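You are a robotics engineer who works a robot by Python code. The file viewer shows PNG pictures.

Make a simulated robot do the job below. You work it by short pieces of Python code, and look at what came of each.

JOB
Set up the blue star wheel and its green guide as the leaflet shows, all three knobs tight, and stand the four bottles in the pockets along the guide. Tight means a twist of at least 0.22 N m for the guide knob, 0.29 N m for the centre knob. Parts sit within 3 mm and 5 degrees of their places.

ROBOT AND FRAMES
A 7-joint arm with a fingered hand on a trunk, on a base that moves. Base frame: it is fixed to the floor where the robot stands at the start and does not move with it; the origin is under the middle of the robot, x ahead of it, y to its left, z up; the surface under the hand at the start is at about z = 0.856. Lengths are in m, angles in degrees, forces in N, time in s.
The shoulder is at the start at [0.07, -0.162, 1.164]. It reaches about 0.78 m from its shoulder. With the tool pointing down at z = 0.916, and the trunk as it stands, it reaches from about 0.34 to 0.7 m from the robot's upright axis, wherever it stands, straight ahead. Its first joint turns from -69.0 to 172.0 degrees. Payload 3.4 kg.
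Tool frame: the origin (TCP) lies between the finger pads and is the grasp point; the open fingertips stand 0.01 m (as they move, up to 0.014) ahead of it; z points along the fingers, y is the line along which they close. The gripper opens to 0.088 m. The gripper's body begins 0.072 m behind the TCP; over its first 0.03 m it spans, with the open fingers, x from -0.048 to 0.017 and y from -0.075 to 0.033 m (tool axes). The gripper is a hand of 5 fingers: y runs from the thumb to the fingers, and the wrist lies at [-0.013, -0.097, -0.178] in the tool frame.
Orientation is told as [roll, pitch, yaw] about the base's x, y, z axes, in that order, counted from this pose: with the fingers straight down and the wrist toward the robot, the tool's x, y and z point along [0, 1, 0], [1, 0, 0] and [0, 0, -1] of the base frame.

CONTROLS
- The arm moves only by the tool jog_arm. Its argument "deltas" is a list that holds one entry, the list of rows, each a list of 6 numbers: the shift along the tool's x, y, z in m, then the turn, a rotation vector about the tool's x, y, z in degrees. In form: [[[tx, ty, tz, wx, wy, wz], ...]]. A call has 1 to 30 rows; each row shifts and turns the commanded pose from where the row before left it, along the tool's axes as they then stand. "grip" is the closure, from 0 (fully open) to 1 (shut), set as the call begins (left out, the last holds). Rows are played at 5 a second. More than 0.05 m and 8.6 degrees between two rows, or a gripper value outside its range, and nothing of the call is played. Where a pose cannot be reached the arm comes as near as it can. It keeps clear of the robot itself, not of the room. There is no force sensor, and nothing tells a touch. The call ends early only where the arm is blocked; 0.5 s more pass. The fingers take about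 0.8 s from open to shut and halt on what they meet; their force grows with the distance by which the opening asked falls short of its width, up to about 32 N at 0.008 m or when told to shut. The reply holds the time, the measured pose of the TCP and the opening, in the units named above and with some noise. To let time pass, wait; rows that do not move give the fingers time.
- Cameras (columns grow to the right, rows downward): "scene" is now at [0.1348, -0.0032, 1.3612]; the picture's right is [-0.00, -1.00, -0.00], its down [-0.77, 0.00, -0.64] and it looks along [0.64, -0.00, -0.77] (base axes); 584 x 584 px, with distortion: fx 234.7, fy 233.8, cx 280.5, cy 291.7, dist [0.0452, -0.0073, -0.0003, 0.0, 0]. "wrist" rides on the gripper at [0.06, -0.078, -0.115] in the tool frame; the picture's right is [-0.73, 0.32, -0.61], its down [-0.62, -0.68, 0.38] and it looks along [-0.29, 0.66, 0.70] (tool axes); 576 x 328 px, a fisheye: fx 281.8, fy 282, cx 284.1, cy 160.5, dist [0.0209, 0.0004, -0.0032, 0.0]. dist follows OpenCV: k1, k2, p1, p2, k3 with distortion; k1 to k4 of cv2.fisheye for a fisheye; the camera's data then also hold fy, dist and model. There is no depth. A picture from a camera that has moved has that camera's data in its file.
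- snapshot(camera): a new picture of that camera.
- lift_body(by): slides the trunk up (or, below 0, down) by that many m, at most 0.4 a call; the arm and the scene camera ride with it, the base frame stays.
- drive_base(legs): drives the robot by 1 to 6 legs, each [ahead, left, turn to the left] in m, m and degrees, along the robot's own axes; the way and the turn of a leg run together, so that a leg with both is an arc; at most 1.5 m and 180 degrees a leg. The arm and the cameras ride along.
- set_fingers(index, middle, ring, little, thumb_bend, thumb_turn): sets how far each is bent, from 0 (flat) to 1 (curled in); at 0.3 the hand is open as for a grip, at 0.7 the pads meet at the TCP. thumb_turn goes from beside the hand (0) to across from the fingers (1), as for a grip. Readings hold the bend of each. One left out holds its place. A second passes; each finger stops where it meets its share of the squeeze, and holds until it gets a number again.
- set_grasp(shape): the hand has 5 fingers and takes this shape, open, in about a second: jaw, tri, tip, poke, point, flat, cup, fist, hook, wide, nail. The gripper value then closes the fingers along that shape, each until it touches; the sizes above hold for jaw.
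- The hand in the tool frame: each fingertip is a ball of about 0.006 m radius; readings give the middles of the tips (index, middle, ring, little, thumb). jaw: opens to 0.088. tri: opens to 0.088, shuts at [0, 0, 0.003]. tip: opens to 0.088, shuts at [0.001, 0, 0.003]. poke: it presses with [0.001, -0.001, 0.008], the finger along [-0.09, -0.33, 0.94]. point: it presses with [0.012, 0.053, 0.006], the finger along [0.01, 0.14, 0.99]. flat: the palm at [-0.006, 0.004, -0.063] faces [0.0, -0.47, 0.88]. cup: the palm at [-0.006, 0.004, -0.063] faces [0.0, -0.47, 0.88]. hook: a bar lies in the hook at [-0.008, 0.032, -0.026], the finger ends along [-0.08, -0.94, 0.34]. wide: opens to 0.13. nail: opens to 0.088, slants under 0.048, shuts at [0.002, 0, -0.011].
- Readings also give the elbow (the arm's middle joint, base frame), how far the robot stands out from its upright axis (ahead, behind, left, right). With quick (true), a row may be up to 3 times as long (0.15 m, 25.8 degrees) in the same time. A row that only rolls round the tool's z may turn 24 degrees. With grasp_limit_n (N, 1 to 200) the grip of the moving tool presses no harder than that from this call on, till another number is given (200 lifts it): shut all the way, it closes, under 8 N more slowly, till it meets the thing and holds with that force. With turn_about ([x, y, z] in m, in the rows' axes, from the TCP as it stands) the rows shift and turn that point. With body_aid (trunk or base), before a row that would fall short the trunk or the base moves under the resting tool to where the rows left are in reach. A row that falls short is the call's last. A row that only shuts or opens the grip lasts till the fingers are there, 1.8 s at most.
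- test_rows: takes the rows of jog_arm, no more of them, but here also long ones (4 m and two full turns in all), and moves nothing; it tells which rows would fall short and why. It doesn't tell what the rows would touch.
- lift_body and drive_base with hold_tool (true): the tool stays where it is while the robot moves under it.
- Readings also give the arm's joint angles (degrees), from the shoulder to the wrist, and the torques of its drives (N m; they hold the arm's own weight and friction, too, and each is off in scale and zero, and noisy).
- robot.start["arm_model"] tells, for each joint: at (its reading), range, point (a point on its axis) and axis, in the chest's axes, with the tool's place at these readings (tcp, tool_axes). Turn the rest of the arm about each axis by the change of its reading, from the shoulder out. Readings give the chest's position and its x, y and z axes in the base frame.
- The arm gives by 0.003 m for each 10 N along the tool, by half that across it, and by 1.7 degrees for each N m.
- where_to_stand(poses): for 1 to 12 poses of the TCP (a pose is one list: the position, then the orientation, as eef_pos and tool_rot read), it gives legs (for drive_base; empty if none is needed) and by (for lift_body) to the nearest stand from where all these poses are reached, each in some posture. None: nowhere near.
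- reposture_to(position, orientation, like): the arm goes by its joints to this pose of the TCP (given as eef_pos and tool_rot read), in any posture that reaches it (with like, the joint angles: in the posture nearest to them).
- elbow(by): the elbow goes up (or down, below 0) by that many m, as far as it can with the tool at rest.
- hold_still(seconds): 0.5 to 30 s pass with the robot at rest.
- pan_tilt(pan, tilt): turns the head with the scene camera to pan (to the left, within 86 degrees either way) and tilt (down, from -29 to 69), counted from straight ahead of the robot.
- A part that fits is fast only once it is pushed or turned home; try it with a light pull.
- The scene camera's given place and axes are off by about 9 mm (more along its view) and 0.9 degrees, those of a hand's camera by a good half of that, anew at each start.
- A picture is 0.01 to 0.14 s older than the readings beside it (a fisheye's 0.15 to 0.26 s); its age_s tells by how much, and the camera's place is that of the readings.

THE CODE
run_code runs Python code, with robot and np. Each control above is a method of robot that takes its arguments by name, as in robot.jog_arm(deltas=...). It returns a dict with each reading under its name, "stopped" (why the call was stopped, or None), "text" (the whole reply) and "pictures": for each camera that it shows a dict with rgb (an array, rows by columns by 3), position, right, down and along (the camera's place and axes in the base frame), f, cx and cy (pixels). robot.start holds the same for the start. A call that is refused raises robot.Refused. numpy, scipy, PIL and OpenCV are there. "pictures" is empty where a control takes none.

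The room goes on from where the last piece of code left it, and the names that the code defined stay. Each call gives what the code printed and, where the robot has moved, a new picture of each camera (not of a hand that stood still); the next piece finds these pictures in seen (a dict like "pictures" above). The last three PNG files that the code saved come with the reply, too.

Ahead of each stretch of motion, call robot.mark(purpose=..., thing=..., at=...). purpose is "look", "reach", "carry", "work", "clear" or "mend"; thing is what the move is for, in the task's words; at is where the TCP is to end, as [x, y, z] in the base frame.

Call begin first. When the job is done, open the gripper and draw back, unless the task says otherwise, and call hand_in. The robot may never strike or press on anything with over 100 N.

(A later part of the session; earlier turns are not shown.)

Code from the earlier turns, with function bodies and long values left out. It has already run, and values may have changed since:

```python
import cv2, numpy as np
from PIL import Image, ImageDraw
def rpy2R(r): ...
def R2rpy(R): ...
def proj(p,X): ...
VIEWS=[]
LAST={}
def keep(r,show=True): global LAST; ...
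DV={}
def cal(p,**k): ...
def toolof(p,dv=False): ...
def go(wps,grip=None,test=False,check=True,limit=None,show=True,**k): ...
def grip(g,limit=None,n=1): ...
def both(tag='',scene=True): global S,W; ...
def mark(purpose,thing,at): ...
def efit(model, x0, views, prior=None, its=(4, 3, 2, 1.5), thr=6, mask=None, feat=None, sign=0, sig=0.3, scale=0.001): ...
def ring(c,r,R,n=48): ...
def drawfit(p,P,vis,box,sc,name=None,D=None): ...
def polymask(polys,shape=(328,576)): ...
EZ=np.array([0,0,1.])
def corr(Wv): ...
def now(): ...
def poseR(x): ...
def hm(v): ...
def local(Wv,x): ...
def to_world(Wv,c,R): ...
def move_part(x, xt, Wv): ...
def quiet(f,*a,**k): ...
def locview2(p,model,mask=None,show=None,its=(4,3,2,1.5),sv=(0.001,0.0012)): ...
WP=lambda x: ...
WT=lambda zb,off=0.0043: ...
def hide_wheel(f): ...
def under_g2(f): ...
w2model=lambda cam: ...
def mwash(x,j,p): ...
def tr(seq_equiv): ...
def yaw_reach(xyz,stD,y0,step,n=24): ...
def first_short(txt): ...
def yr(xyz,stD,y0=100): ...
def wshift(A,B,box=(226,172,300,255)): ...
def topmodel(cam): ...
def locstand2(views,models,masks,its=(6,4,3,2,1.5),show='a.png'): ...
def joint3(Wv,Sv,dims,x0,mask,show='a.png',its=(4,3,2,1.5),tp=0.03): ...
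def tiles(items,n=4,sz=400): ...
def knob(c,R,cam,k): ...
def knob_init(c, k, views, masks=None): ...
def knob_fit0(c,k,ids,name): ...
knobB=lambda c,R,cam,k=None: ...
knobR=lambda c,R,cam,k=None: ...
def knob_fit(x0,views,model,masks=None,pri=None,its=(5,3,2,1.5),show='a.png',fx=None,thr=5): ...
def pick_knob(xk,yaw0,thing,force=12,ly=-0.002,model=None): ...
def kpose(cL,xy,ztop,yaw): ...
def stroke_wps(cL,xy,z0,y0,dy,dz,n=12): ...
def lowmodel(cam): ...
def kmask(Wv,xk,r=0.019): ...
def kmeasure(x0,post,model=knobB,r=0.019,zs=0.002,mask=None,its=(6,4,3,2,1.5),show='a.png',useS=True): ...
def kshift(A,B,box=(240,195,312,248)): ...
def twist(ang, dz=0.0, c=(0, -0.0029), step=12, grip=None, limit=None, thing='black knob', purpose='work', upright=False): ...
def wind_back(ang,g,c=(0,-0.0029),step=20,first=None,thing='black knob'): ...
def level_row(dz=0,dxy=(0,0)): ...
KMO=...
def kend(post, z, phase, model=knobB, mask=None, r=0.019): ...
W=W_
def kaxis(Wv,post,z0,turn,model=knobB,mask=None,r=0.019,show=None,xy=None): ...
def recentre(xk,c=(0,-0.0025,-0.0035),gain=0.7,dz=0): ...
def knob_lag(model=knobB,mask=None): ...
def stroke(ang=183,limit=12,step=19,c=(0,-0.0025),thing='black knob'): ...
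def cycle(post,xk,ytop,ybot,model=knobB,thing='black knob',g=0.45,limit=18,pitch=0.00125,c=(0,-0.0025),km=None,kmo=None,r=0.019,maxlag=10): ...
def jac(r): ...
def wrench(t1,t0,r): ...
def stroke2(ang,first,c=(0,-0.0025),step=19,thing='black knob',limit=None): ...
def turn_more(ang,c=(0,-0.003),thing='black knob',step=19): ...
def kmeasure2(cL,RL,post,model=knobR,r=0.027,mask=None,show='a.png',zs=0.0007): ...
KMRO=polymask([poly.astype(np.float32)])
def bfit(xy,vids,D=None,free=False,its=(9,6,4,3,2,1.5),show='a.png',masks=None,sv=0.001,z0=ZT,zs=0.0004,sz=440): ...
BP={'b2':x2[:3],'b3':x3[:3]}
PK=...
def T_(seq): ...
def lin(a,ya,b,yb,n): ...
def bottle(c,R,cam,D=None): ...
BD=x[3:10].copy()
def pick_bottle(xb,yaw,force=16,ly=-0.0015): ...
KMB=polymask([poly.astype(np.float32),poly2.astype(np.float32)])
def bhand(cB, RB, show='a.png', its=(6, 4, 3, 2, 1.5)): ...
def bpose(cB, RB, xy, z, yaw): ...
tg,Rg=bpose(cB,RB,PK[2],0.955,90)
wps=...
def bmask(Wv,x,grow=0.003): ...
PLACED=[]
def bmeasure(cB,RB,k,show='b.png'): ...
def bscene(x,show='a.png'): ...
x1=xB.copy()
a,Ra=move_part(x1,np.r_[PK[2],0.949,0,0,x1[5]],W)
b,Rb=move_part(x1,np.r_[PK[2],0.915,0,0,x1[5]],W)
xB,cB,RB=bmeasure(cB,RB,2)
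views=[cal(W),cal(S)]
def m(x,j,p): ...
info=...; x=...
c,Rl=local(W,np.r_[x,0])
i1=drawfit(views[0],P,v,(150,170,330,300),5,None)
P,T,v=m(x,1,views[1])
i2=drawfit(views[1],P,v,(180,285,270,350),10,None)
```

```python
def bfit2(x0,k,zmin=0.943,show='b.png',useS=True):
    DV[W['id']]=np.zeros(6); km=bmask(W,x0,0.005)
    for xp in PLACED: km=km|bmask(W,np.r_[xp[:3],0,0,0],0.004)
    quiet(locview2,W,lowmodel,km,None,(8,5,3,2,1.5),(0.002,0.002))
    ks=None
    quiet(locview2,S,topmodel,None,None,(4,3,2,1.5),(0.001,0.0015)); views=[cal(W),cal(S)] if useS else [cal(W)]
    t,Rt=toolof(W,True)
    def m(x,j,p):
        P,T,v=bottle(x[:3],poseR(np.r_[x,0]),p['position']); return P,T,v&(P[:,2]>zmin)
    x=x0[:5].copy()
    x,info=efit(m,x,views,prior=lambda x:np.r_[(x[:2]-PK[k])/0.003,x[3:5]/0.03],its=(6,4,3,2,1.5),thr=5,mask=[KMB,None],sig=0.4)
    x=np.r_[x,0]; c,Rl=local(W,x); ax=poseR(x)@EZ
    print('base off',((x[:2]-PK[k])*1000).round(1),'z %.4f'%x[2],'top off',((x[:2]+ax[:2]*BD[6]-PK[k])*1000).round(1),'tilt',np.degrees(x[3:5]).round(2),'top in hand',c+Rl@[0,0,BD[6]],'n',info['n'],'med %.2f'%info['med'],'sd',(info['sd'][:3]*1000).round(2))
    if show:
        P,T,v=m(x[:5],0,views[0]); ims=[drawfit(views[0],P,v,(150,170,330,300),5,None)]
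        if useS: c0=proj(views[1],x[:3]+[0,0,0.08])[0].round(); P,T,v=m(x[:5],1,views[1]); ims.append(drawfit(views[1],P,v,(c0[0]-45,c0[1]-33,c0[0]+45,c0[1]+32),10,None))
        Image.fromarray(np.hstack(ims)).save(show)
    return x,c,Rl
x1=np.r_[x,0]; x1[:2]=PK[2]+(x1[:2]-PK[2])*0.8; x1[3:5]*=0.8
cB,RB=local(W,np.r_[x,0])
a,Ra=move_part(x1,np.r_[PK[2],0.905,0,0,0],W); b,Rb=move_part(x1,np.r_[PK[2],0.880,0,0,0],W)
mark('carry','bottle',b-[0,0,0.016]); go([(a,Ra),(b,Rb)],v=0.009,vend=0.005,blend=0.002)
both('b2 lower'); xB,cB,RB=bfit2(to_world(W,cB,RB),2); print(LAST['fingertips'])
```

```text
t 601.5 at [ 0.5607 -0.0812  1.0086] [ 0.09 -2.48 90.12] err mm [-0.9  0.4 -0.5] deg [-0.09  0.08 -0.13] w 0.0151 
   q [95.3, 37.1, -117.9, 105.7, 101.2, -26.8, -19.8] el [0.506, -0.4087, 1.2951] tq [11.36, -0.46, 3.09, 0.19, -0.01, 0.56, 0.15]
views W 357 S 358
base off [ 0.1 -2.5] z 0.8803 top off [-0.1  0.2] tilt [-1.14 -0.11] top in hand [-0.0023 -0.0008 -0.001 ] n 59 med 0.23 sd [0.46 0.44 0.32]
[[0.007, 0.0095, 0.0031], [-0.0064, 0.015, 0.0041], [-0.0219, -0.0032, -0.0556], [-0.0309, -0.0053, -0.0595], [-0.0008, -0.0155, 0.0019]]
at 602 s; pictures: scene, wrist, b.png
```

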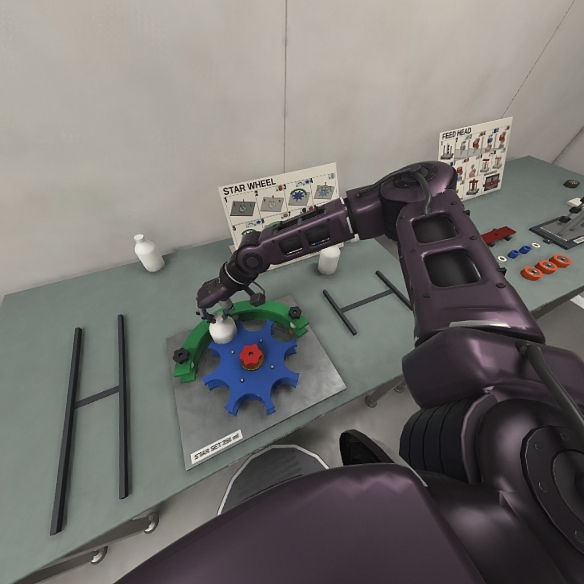

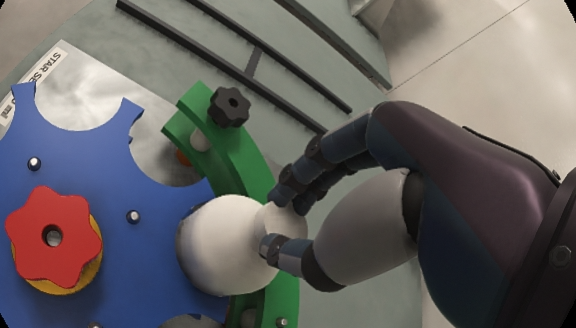

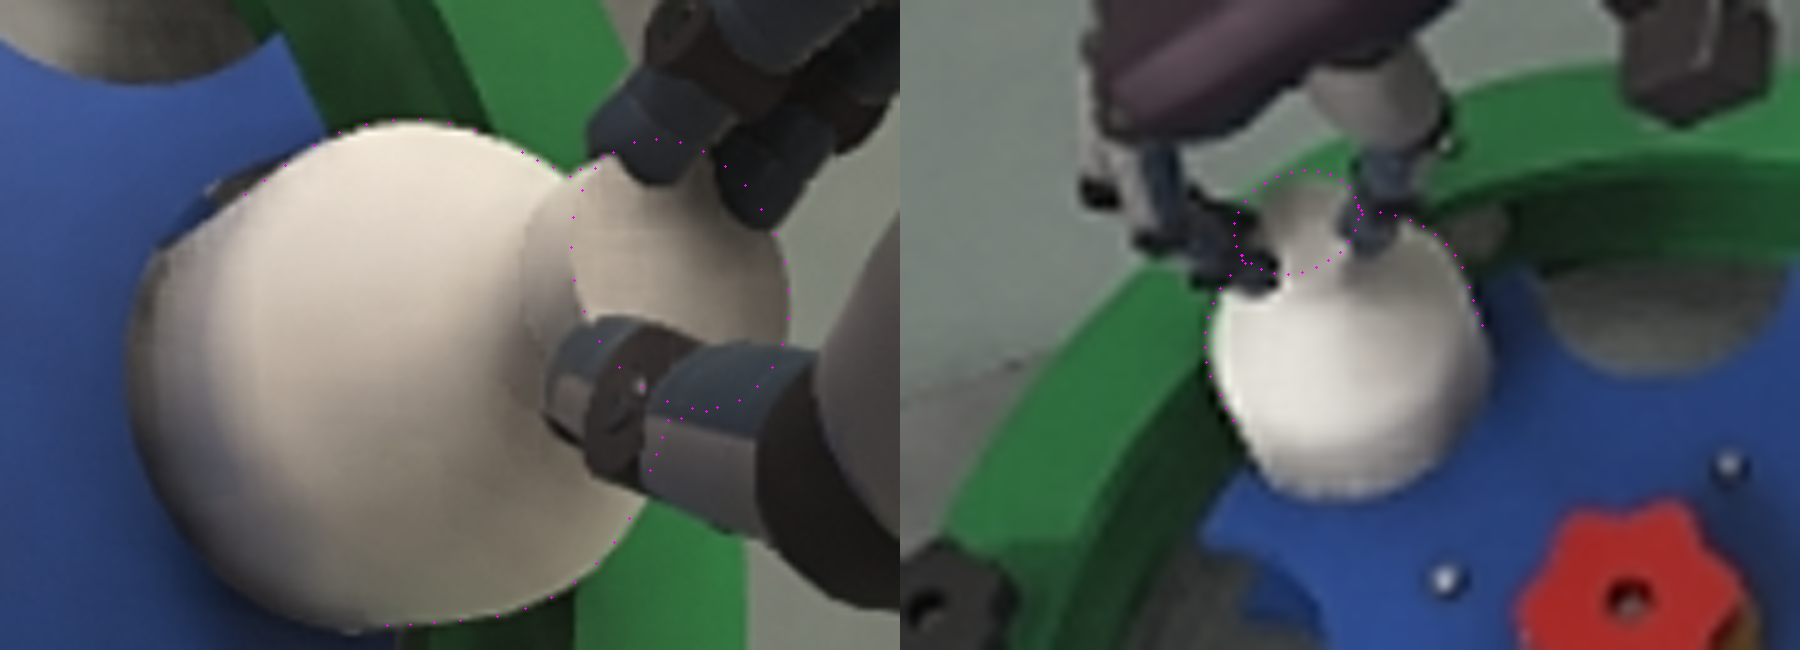

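```python
p,R=now(); tg=p+[0,0.0006,0.8633-xB[2]]
mark('carry','bottle',tg); go([(tg,R)],v=0.006,vend=0.003)
print(LAST['fingertips'])
mark('clear','bottle',tg); grip(0.4)
both('b2 set')
KMB0=KMB; KMB=KMRO|KMO|hm(W)
xB,c_,R_=bfit2(np.r_[PK[2],0.8638,0,0,0],2); KMB=KMB0
```

```text
t 603.0 at [ 0.5604 -0.0798  0.9946] [ 0.11 -2.63 90.15] err mm [-0.3  0.8  3. ] deg [0.15 0.02 0.03] w 0.0151 
   q [93.1, 36.1, -118.8, 103.9, 100.6, -24.8, -21.0] el [0.5053, -0.4085, 1.2838] tq [9.28, 0.64, 1.79, -0.7, -0.33, 0.07, -0.11]
[[0.007, 0.0095, 0.0031], [-0.0094, 0.0137, 0.0027], [-0.0219, -0.0032, -0.0556], [-0.0309, -0.0053, -0.0595], [0.001, -0.0141, 0.0024]]
grip 0.4 w 0.0527 tips [[0.0067, 0.033, 0.0035], [-0.0081, 0.0318, 0.0034], [-0.02, -0.006, -0.0473], [-0.0303, -0.0071, -0.0515], [-0.0001, -0.0341, 0.0011]] bend [0.46, 0.46, 0.95, 0.96, 0.46, 1.0] None
views W 359 S 360
base off [0.9 0.1] z 0.8658 top off [-0.8 -0.8] tilt [ 0.39 -0.74] top in hand [ 0.0003 -0.0018 -0.0074] n 76 med 0.12 sd [0.48 0.47 0.29]
at 604 s; pictures: scene, wrist, b.png
```

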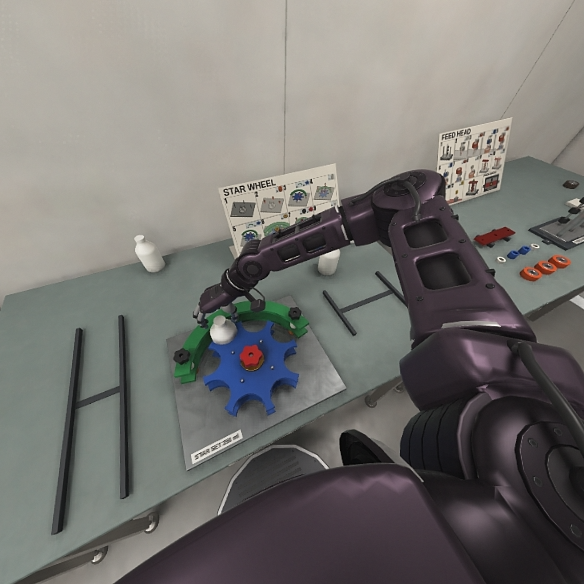

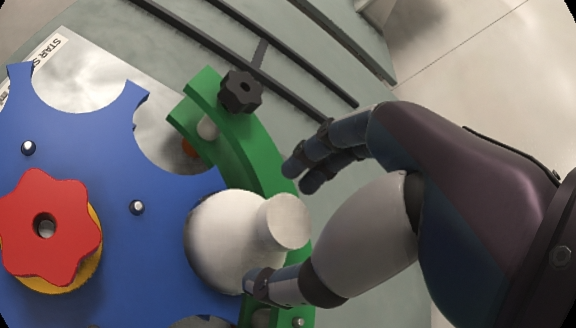

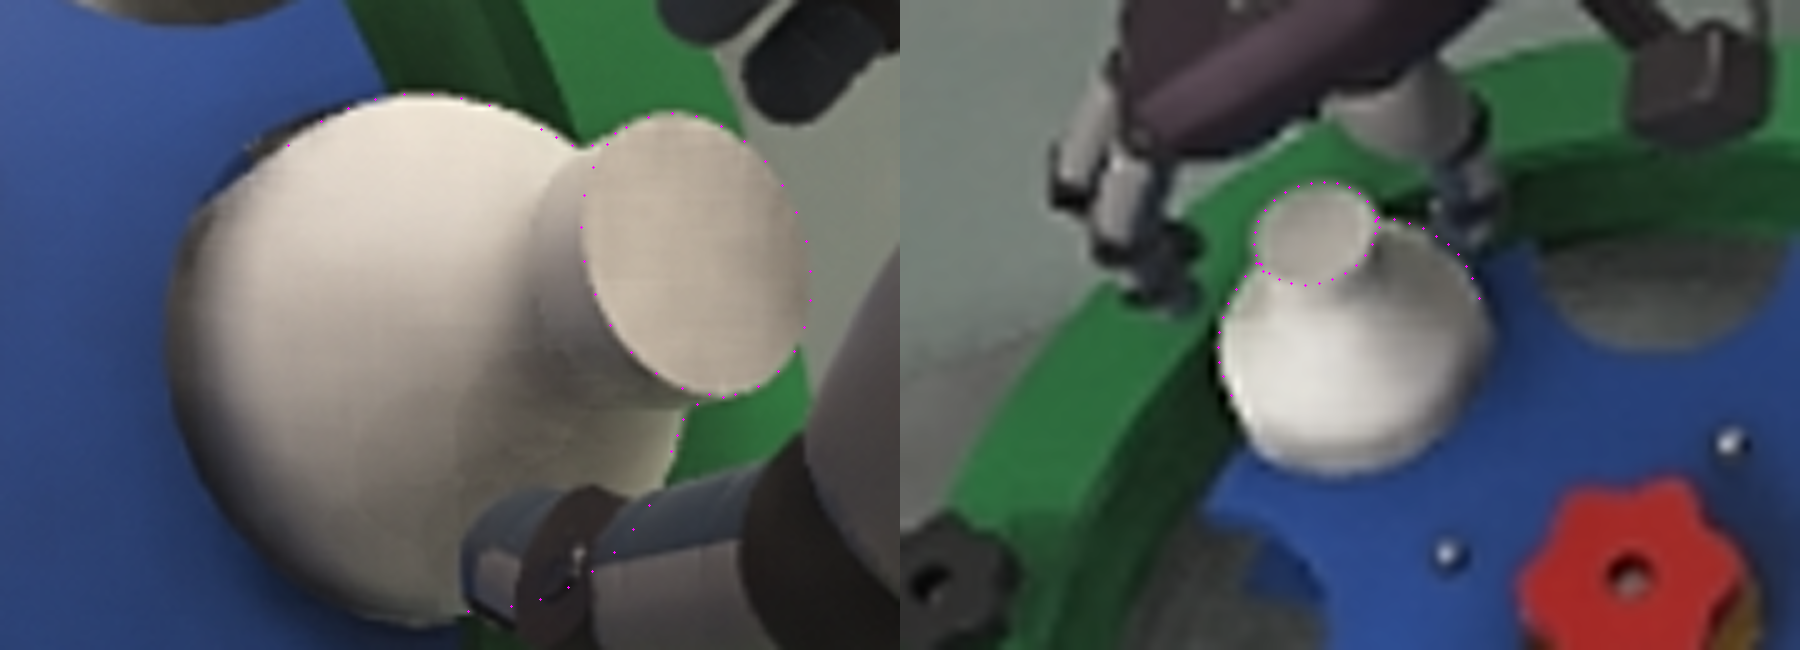

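```python
PLACED.append(np.r_[PK[2],0.865])
p,R=now(); b=BP['b1']; Rg=rpy2R((0,0,20)); tg=np.r_[b[:2],1.012]
wps=[(p+[0,0,0.04],R),(np.array([0.66,-0.27,1.05]),rpy2R((0,0,55))),(np.r_[b[:2]-[0.015,-0.015],1.042],rpy2R((0,0,24))),(tg,Rg)]
mark('reach','bottle',tg); go(wps,grip=0.4)
both('b1 hover')
KMH=KMRO|KMO|hm(W)
xb=bfit(BP['b1'],[W['id']],masks=[KMH],sv=0.00005,zs=0.002,its=(7,5,3,2,1.5),sz=800)
print(local(W,np.r_[xb+[0,0,BD[6]],0,0,0])[0],corr(W))
```

```text
t 607.9 at [ 0.8058 -0.4541  1.0114] [ 0.32  0.31 19.98] err mm [ 0.2 -0.7 -0.6] deg [ 0.2   0.4  -0.02] w 0.0527 
   q [86.5, 52.3, -110.6, 45.3, 121.9, -37.7, -26.6] el [0.4648, -0.484, 1.2643] tq [11.91, 1.15, 1.9, -1.12, 0.06, 0.63, 0.14]
views W 361 S 362
bottle [ 0.804  -0.4532  0.8534] [] [70] med 0.12 inl 0.99 sd [0.43 0.24 0.26] dv [[-0.0, -0.0, -0.0]]
[ 0.0013 -0.0012  0.0244] [0. 0. 0.]
at 608 s; pictures: scene, wrist, a.png
```

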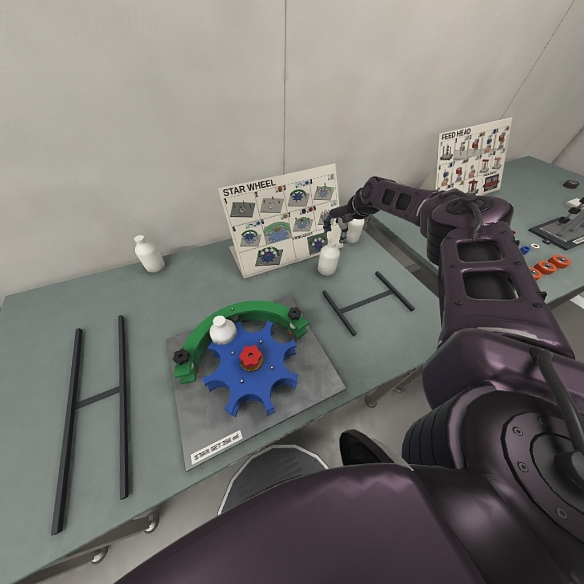

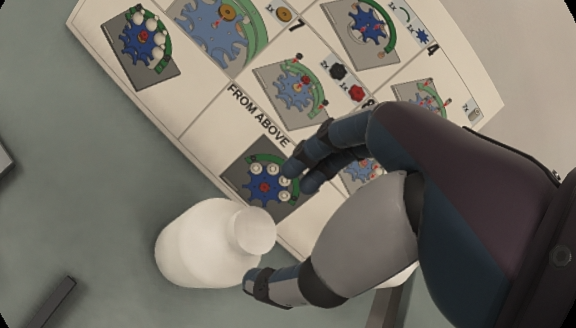

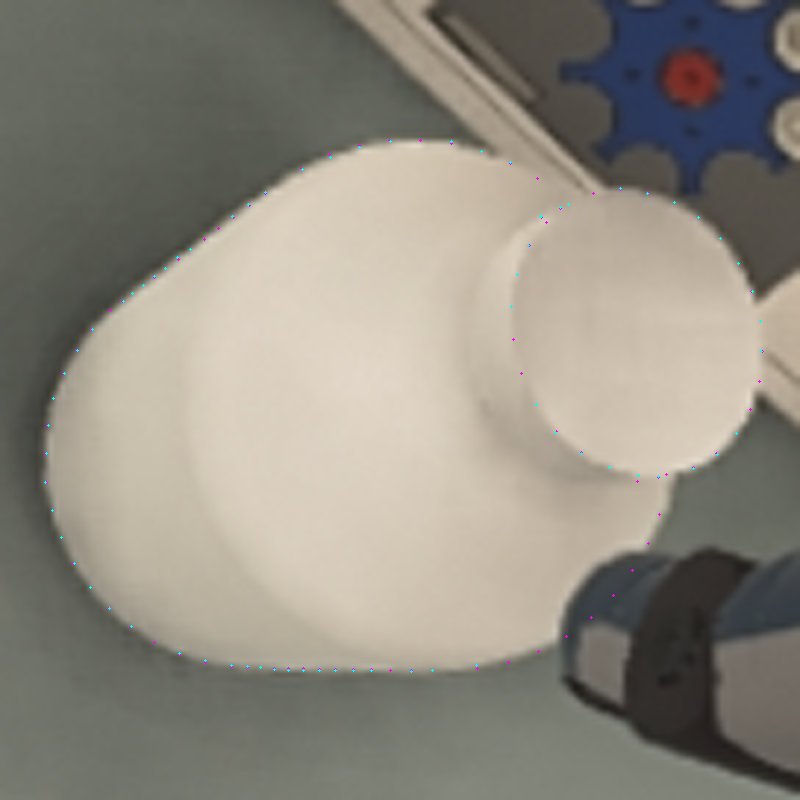

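```python
def pick_bottle(xb,yaw,force=9,ly=-0.001,lz=-0.007,g=0.5):
    Rg=rpy2R((0,0,yaw)); top=xb[:3]+[0,0,BD[6]]
    tg=top-Rg@np.array([0,ly,lz])+corr(W); p,R=now()
    mark('reach','bottle',tg); go([(np.r_[tg[:2],min(p[2]-0.005,tg[2]+0.02)],Rg),(tg,Rg)],v=0.016,vend=0.005,blend=0.006,grip=g)
    grip(1.0,force); both('bottle gripped')
pick_bottle(xb,20)
cB,RB=local(W,np.r_[xb[:3],0,0,0]); cB,RB=bhand(cB,RB)
```

```text
t 609.0 at [ 0.8042 -0.4532  0.9802] [-0.47 -0.25 20.  ] err mm [-0.7 -0.3  0.1] deg [-0.36 -0.4  -0.  ] w 0.0438 
   q [81.4, 51.2, -108.4, 43.9, 122.4, -34.0, -28.6] el [0.4648, -0.4813, 1.2451] tq [11.63, 1.49, 2.04, -1.25, 0.2, 0.64, 0.05]
grip 1.0 w 0.0231 tips [[0.0069, 0.0159, 0.0034], [-0.0077, 0.0166, 0.0027], [-0.0212, -0.0058, -0.0501], [-0.0294, -0.0073, -0.0554], [0.0003, -0.0179, 0.002]] bend [0.61, 0.6, 0.98, 0.99, 0.59, 1.0] None
views W 363 S 364
in hand base [ 0.0006 -0.0025  0.1263] top [-0.0008 -0.0005 -0.0073] tilt [-0.09  0.59] n 55 med 0.13 inl 0.95 sd [0.13 0.11 0.33]
at 611 s; pictures: scene, wrist, a.png
```

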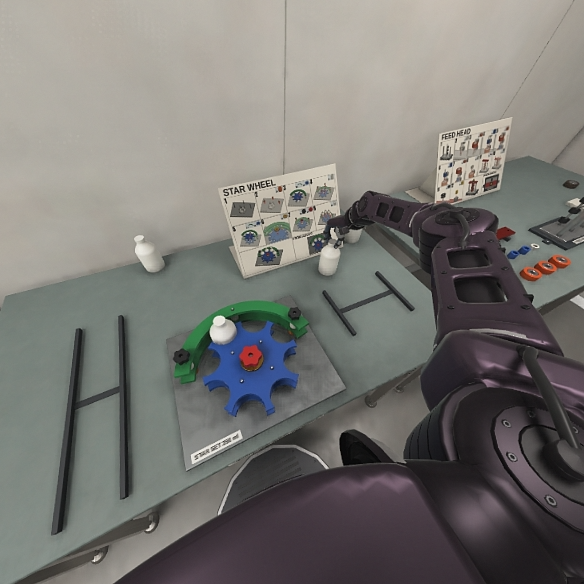

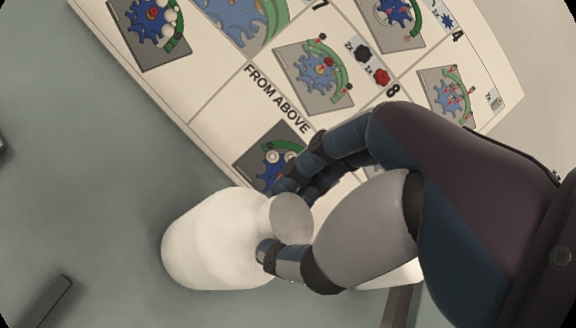

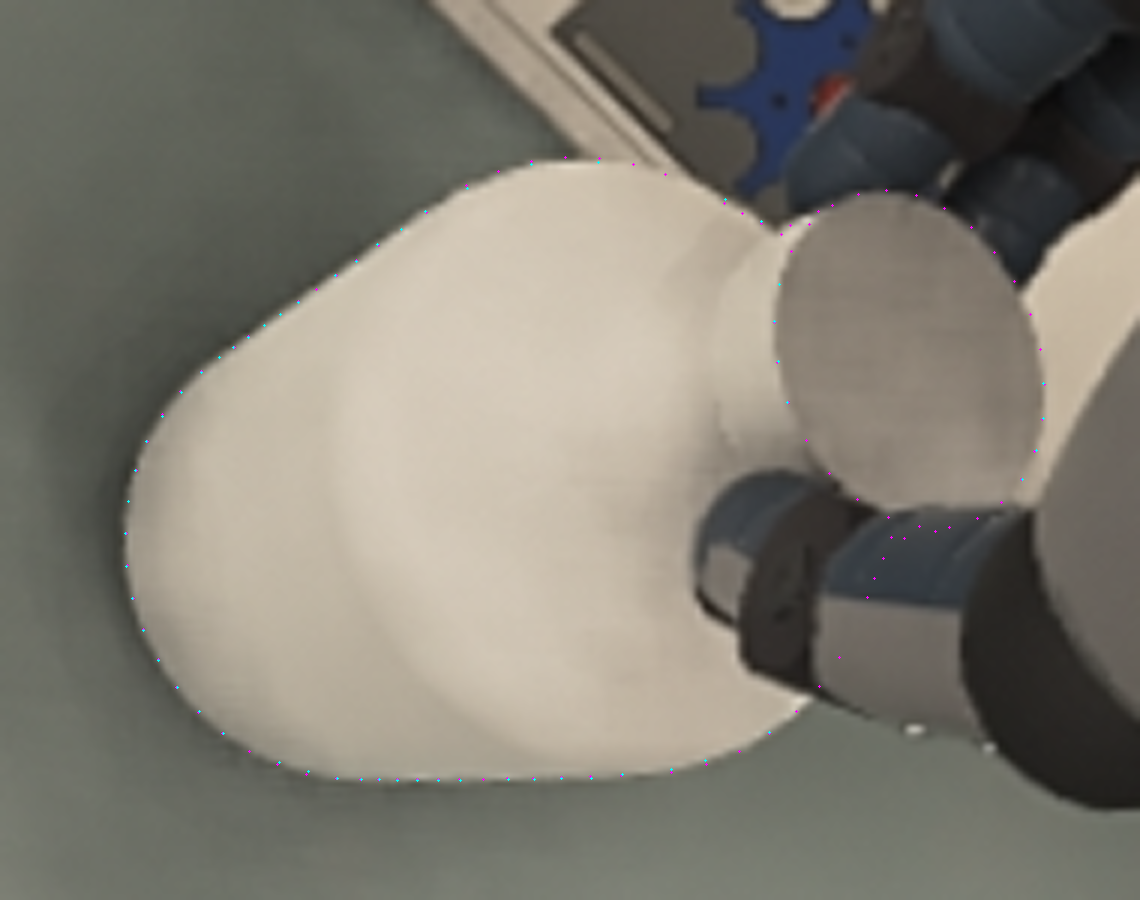

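```python
p,R=now(); tg,Rg=bpose(cB,RB,PK[3],0.953,80); print(tg,R2rpy(Rg))
wps=[(p+[-0.002,0.0,0.035],R),(np.array([0.755,-0.40,1.10]),rpy2R((0,0,33))),(np.array([0.65,-0.26,1.112]),rpy2R((0,0,62))),(tg+[0,0,0.027],Rg),(tg,Rg)]
go(wps,test=True)
mark('carry','bottle',tg); go(wps,v=0.035)
both('b1 over pocket')
xB,cB,RB=bmeasure(cB,RB,3); bscene(xB); x2_,c2_,R2_=bfit2(xB,3,zmin=0.9,show=None); print(LAST['fingertips'])
```

```text
[ 0.5801 -0.1636  1.0793] [-0.5979 -0.8517 80.0044]
14 rows: every row is in reach
t 614.3 at [ 0.5796 -0.1626  1.0797] [-0.34 -0.89 79.76] err mm [-0.6  1.   0.4] deg [ 0.08  0.25 -0.24] w 0.0223 
   q [107.3, 52.2, -118.8, 113.6, 103.4, -35.1, -15.4] el [0.462, -0.4865, 1.3388] tq [10.01, -1.36, 3.31, 0.11, 0.02, 0.7, 0.14]
views W 365 S 366
in hand base [-0.0005 -0.0029  0.1265] top [-0.0012 -0.0009 -0.0071] tilt [ 0.02 -0.06] n 54 med 0.11 inl 1.00 sd [0.11 0.13 0.28]
loc 365 [-0.56  0.59  5.99 -0.3  -0.35  0.23] 180 0.14 0.97 [0.49 0.39 0.24]
base off mm [0.6 0.2] z 0.9593 top off [-0.4  0.8]
scene says shift [-5.  -0.6] sd [0.27 0.16] 77 0.19
base off [0.5 0.2] z 0.9595 top off [-0.5  0.6] tilt [-0.19 -0.44] top in hand [-0.0011 -0.0012 -0.0074] n 98 med 0.18 sd [0.12 0.13 0.28]
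[[0.0075, 0.0159, 0.0028], [-0.0073, 0.0167, 0.003], [-0.0217, -0.0038, -0.0557], [-0.0316, -0.0045, -0.0591], [0.0003, -0.0179, 0.002]]
at 614 s; pictures: scene, wrist, b.png, a.png
```

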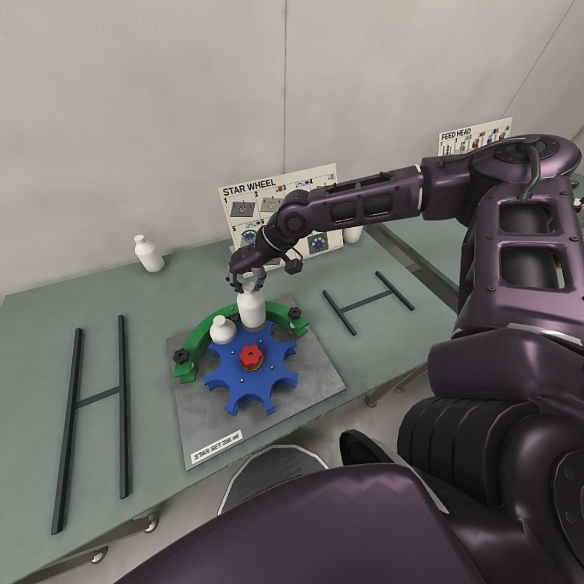

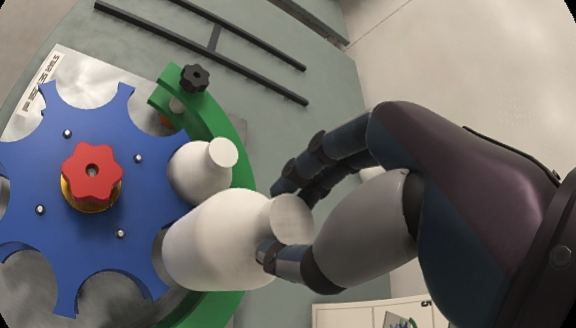

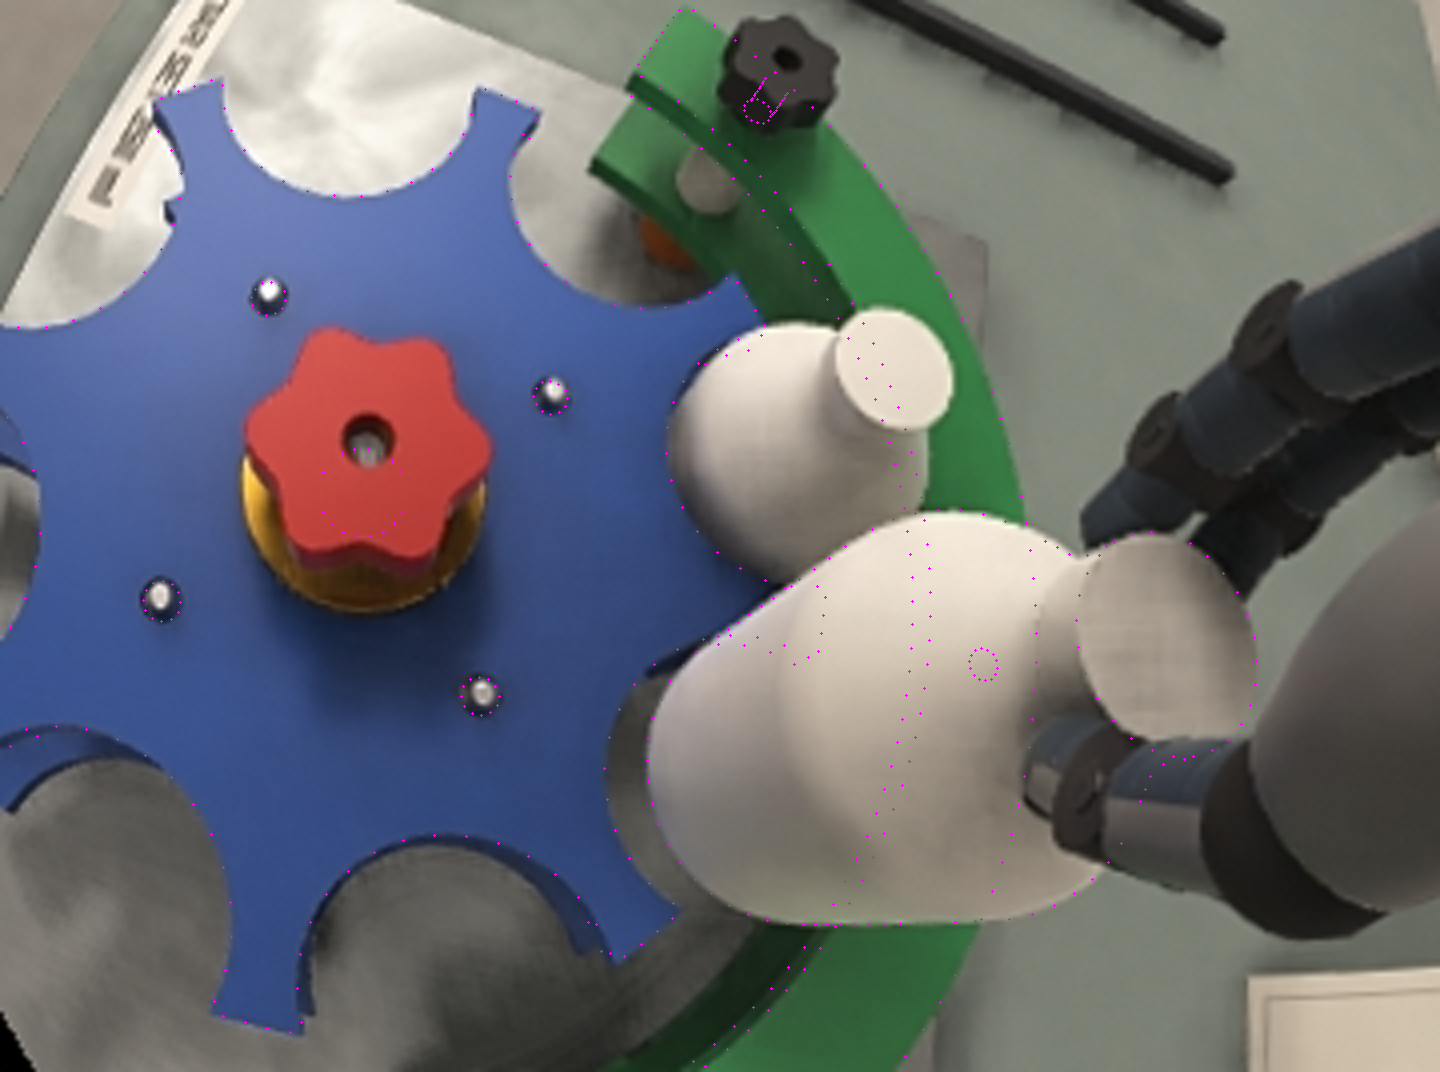

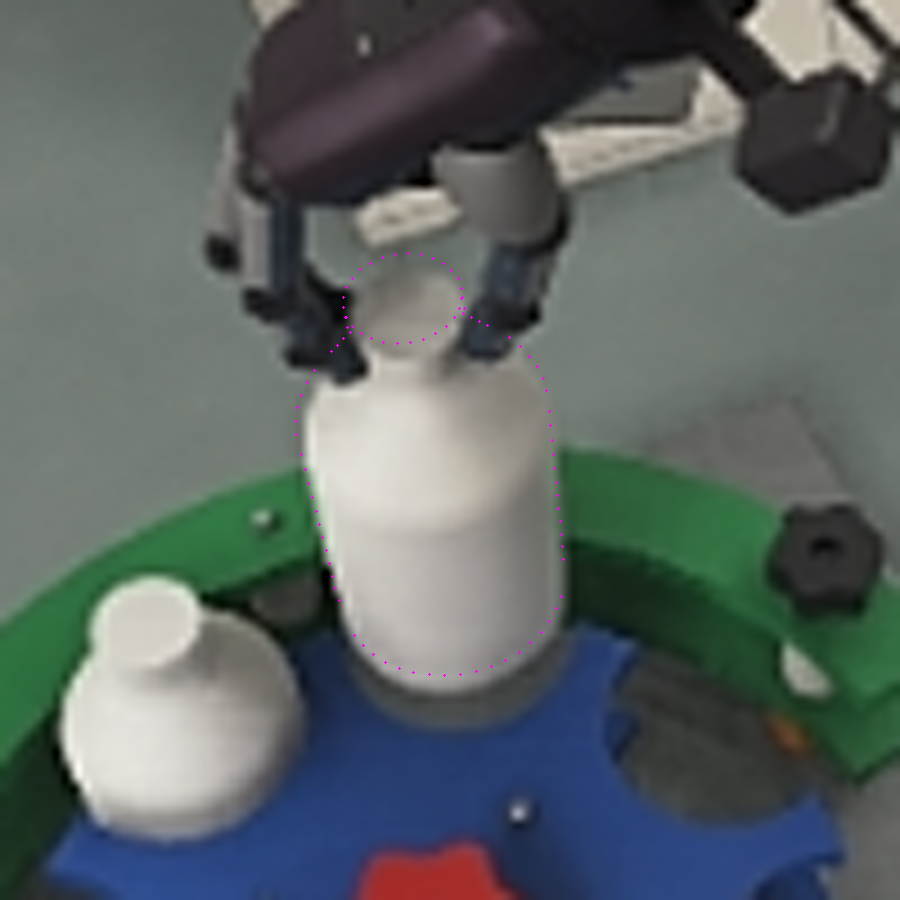

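```python
import time; time.sleep(0.4)
both('b1 over pocket again'); print(W['age_s'],LAST['time_s'])
xB,cB,RB=bmeasure(cB,RB,3,show=None); bscene(xB)
```

```text
views W 367 S 368
0.191 614.3
in hand base [-0.0005 -0.0029  0.1264] top [-0.0012 -0.0009 -0.0072] tilt [ 0.04 -0.06] n 60 med 0.13 inl 0.97 sd [0.11 0.12 0.28]
loc 367 [-0.63  0.57  5.96 -0.3  -0.36  0.21] 175 0.14 0.97 [0.52 0.39 0.24]
base off mm [0.6 0.2] z 0.9593 top off [-0.4  0.8]
scene says shift [-4.9 -0.5] sd [0.27 0.16] 80 0.19
at 614 s; pictures: a.png
```

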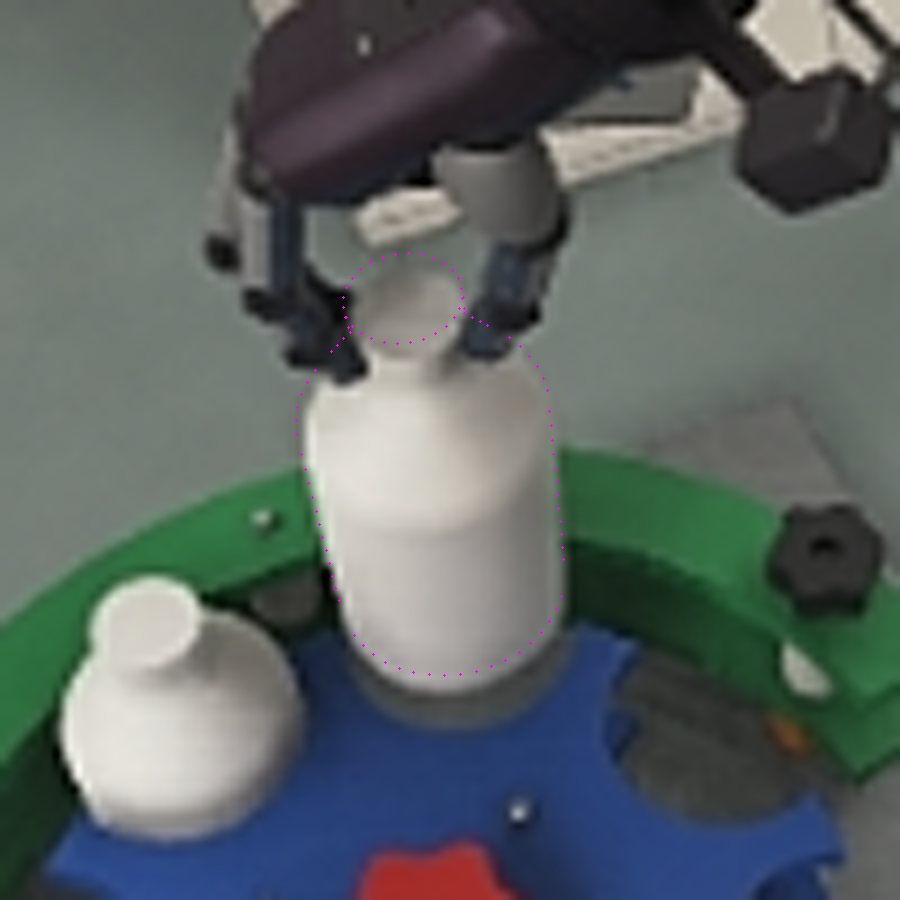

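```python
keep(robot.hold_still(seconds=0.5),False)
both('b1 over pocket again'); print(W['age_s'],LAST['time_s'],LAST['eef_pos'])
xB,cB,RB=bmeasure(cB,RB,3,show=None); bscene(xB)
```

```text
views W 369 S 370
0.167 614.8 [0.5801, -0.1619, 1.0797]
in hand base [-0.0008 -0.002   0.1268] top [-0.0016 -0.0012 -0.0068] tilt [ 0.54 -0.13] n 55 med 0.16 inl 0.96 sd [0.12 0.13 0.3 ]
loc 369 [-1.44  0.44  1.66 -0.3  -0.35  0.19] 170 0.13 0.96 [0.51 0.38 0.24]
base off mm [0.3 1. ] z 0.9544 top off [-0.8  0.5]
scene says shift [-0.9 -0.5] sd [0.26 0.16] 73 0.12
at 615 s; pictures: scene, wrist, a.png
```

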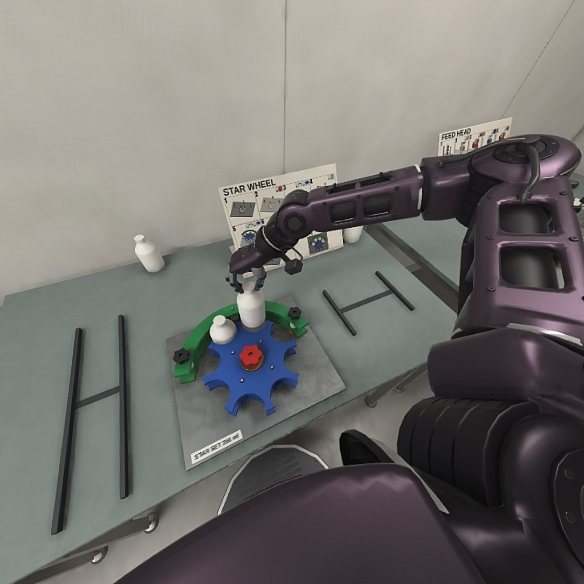

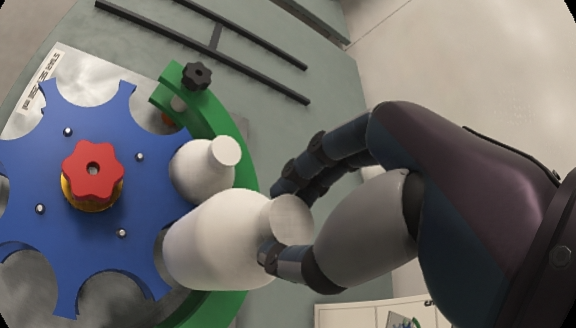

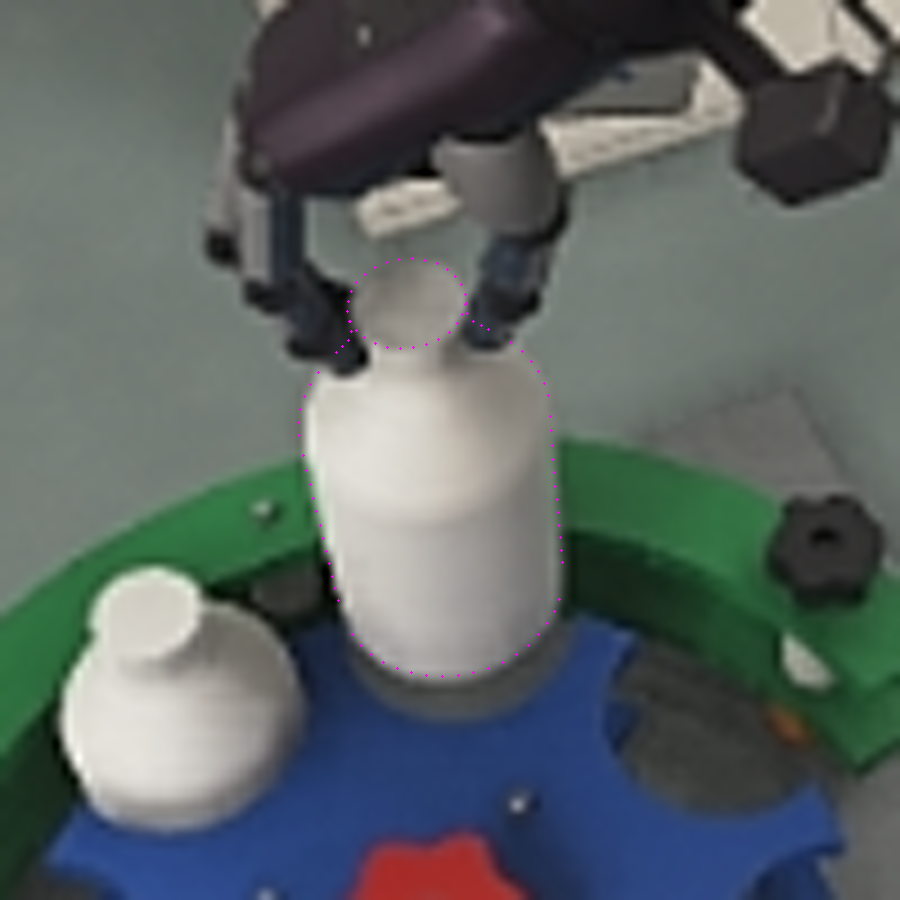

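```python
x1=xB.copy(); x1[:2]+=[-0.0004,-0.0002]; x1[3:5]*=0.6
a,Ra=move_part(x1,np.r_[PK[3],0.946,0,0,x1[5]],W); b,Rb=move_part(x1,np.r_[PK[3],0.875,0,0,x1[5]],W)
mark('carry','bottle',b-[0,0,0.01]); go([(a,Ra),(b,Rb)],v=0.009,vend=0.003,blend=0.002)
both('b1 lower'); xB,cB,RB=bfit2(to_world(W,cB,RB),3); print(LAST['fingertips'])
```

```text
t 617.4 at [ 0.5806 -0.1625  1.0004] [-0.32 -0.97 79.82] err mm [0.2 0.4 0.4] deg [ 0.22 -0.27  0.04] w 0.0185 
   q [97.9, 49.2, -122.8, 109.5, 95.9, -25.6, -15.4] el [0.4762, -0.471, 1.2985] tq [10.04, -1.17, 2.87, 0.21, -0.05, 0.55, 0.14]
views W 371 S 372
base off [-0.9 -1.5] z 0.8745 top off [3.8 0.3] tilt [-0.77  2.02] top in hand [-0.0038 -0.0006 -0.0054] n 55 med 0.22 sd [0.61 0.51 0.36]
[[0.0068, 0.0111, 0.0027], [-0.007, 0.015, 0.0028], [-0.0222, -0.0036, -0.056], [-0.0316, -0.0045, -0.0591], [-0.0004, -0.0143, 0.0015]]
at 617 s; pictures: scene, wrist, b.png
```

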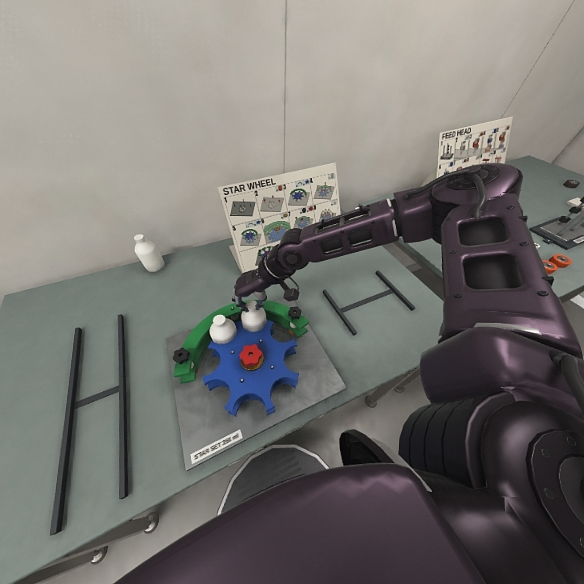

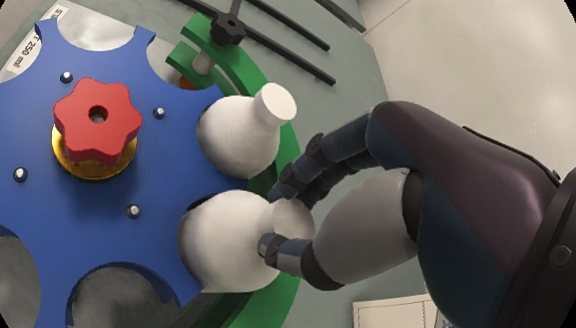

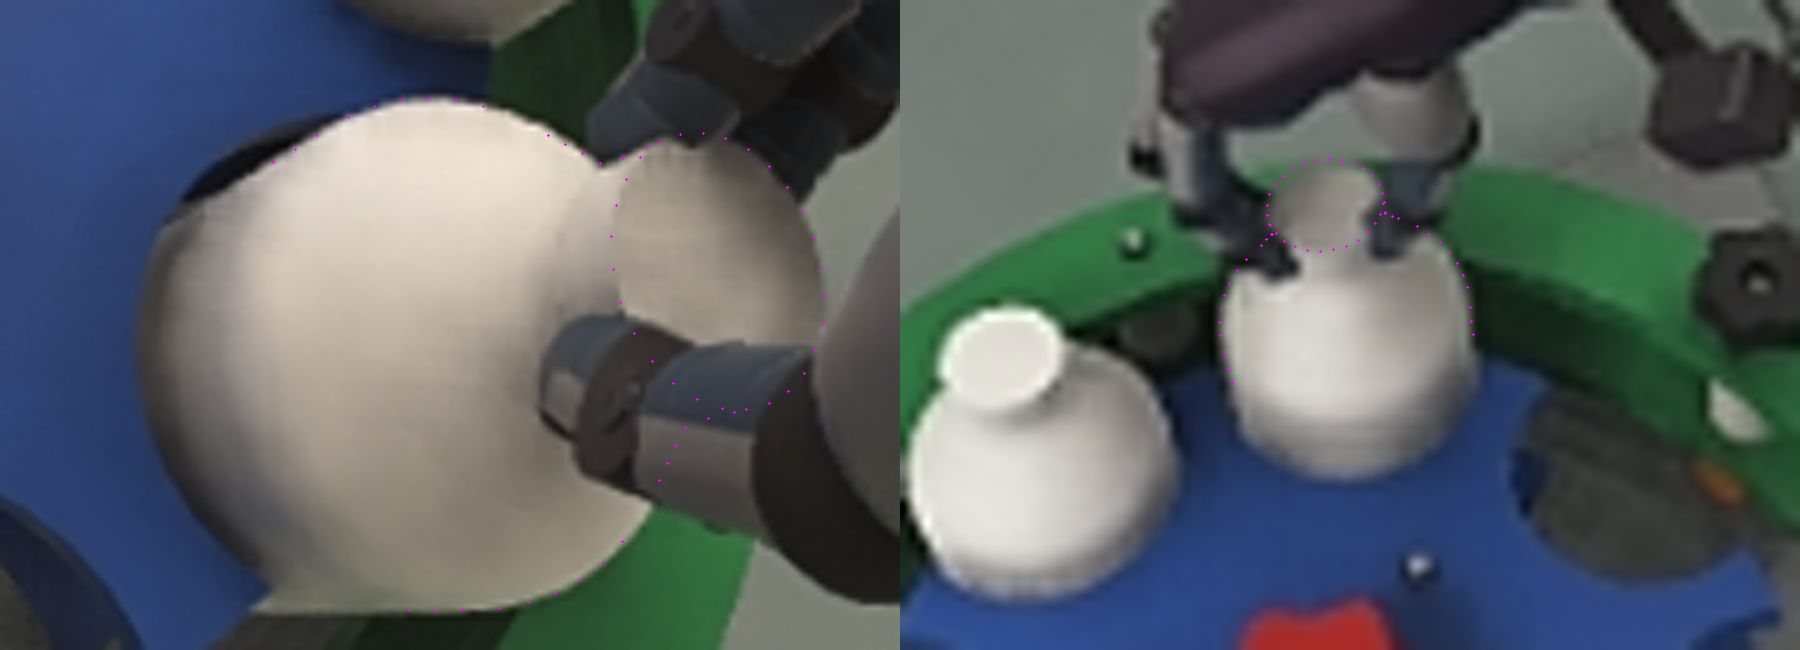

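```python
p,R=now(); tg=p+[-0.002,0.0,0.8652-xB[2]]
mark('carry','bottle',tg); go([(tg,R)],v=0.005,vend=0.003)
print(LAST['fingertips'])
mark('clear','bottle',tg); grip(0.4)
both('b1 set')
KMB=KMH; xB,c_,R_=bfit2(np.r_[PK[3],0.865,0,0,0],3); KMB=KMB0
```

```text
t 618.7 at [ 0.579  -0.163   0.9925] [-0.34 -1.01 79.83] err mm [ 0.4 -0.5  1.4] deg [ 0.04 -0.03  0.01] w 0.0184 
   q [96.8, 49.2, -123.2, 109.4, 94.6, -24.7, -15.1] el [0.4777, -0.4713, 1.2942] tq [10.15, -0.84, 2.62, 0.41, -0.02, 0.27, 0.11]
[[0.0068, 0.0111, 0.0027], [-0.0072, 0.0156, 0.0032], [-0.0222, -0.0036, -0.056], [-0.0316, -0.0045, -0.0591], [-0.0004, -0.0143, 0.0015]]
grip 0.4 w 0.0506 tips [[0.0068, 0.0309, 0.0027], [-0.0071, 0.0327, 0.0033], [-0.0212, -0.0062, -0.0469], [-0.0308, -0.0073, -0.0524], [-0.0001, -0.0327, 0.0019]] bend [0.47, 0.46, 0.95, 0.96, 0.48, 1.0] None
views W 373 S 374
base off [ 1. -1.] z 0.8656 top off [-0.3 -1.3] tilt [ 0.11 -0.57] top in hand [-0.0016 -0.0021 -0.0066] n 76 med 0.18 sd [0.61 0.49 0.29]
at 620 s; pictures: scene, wrist, b.png
```

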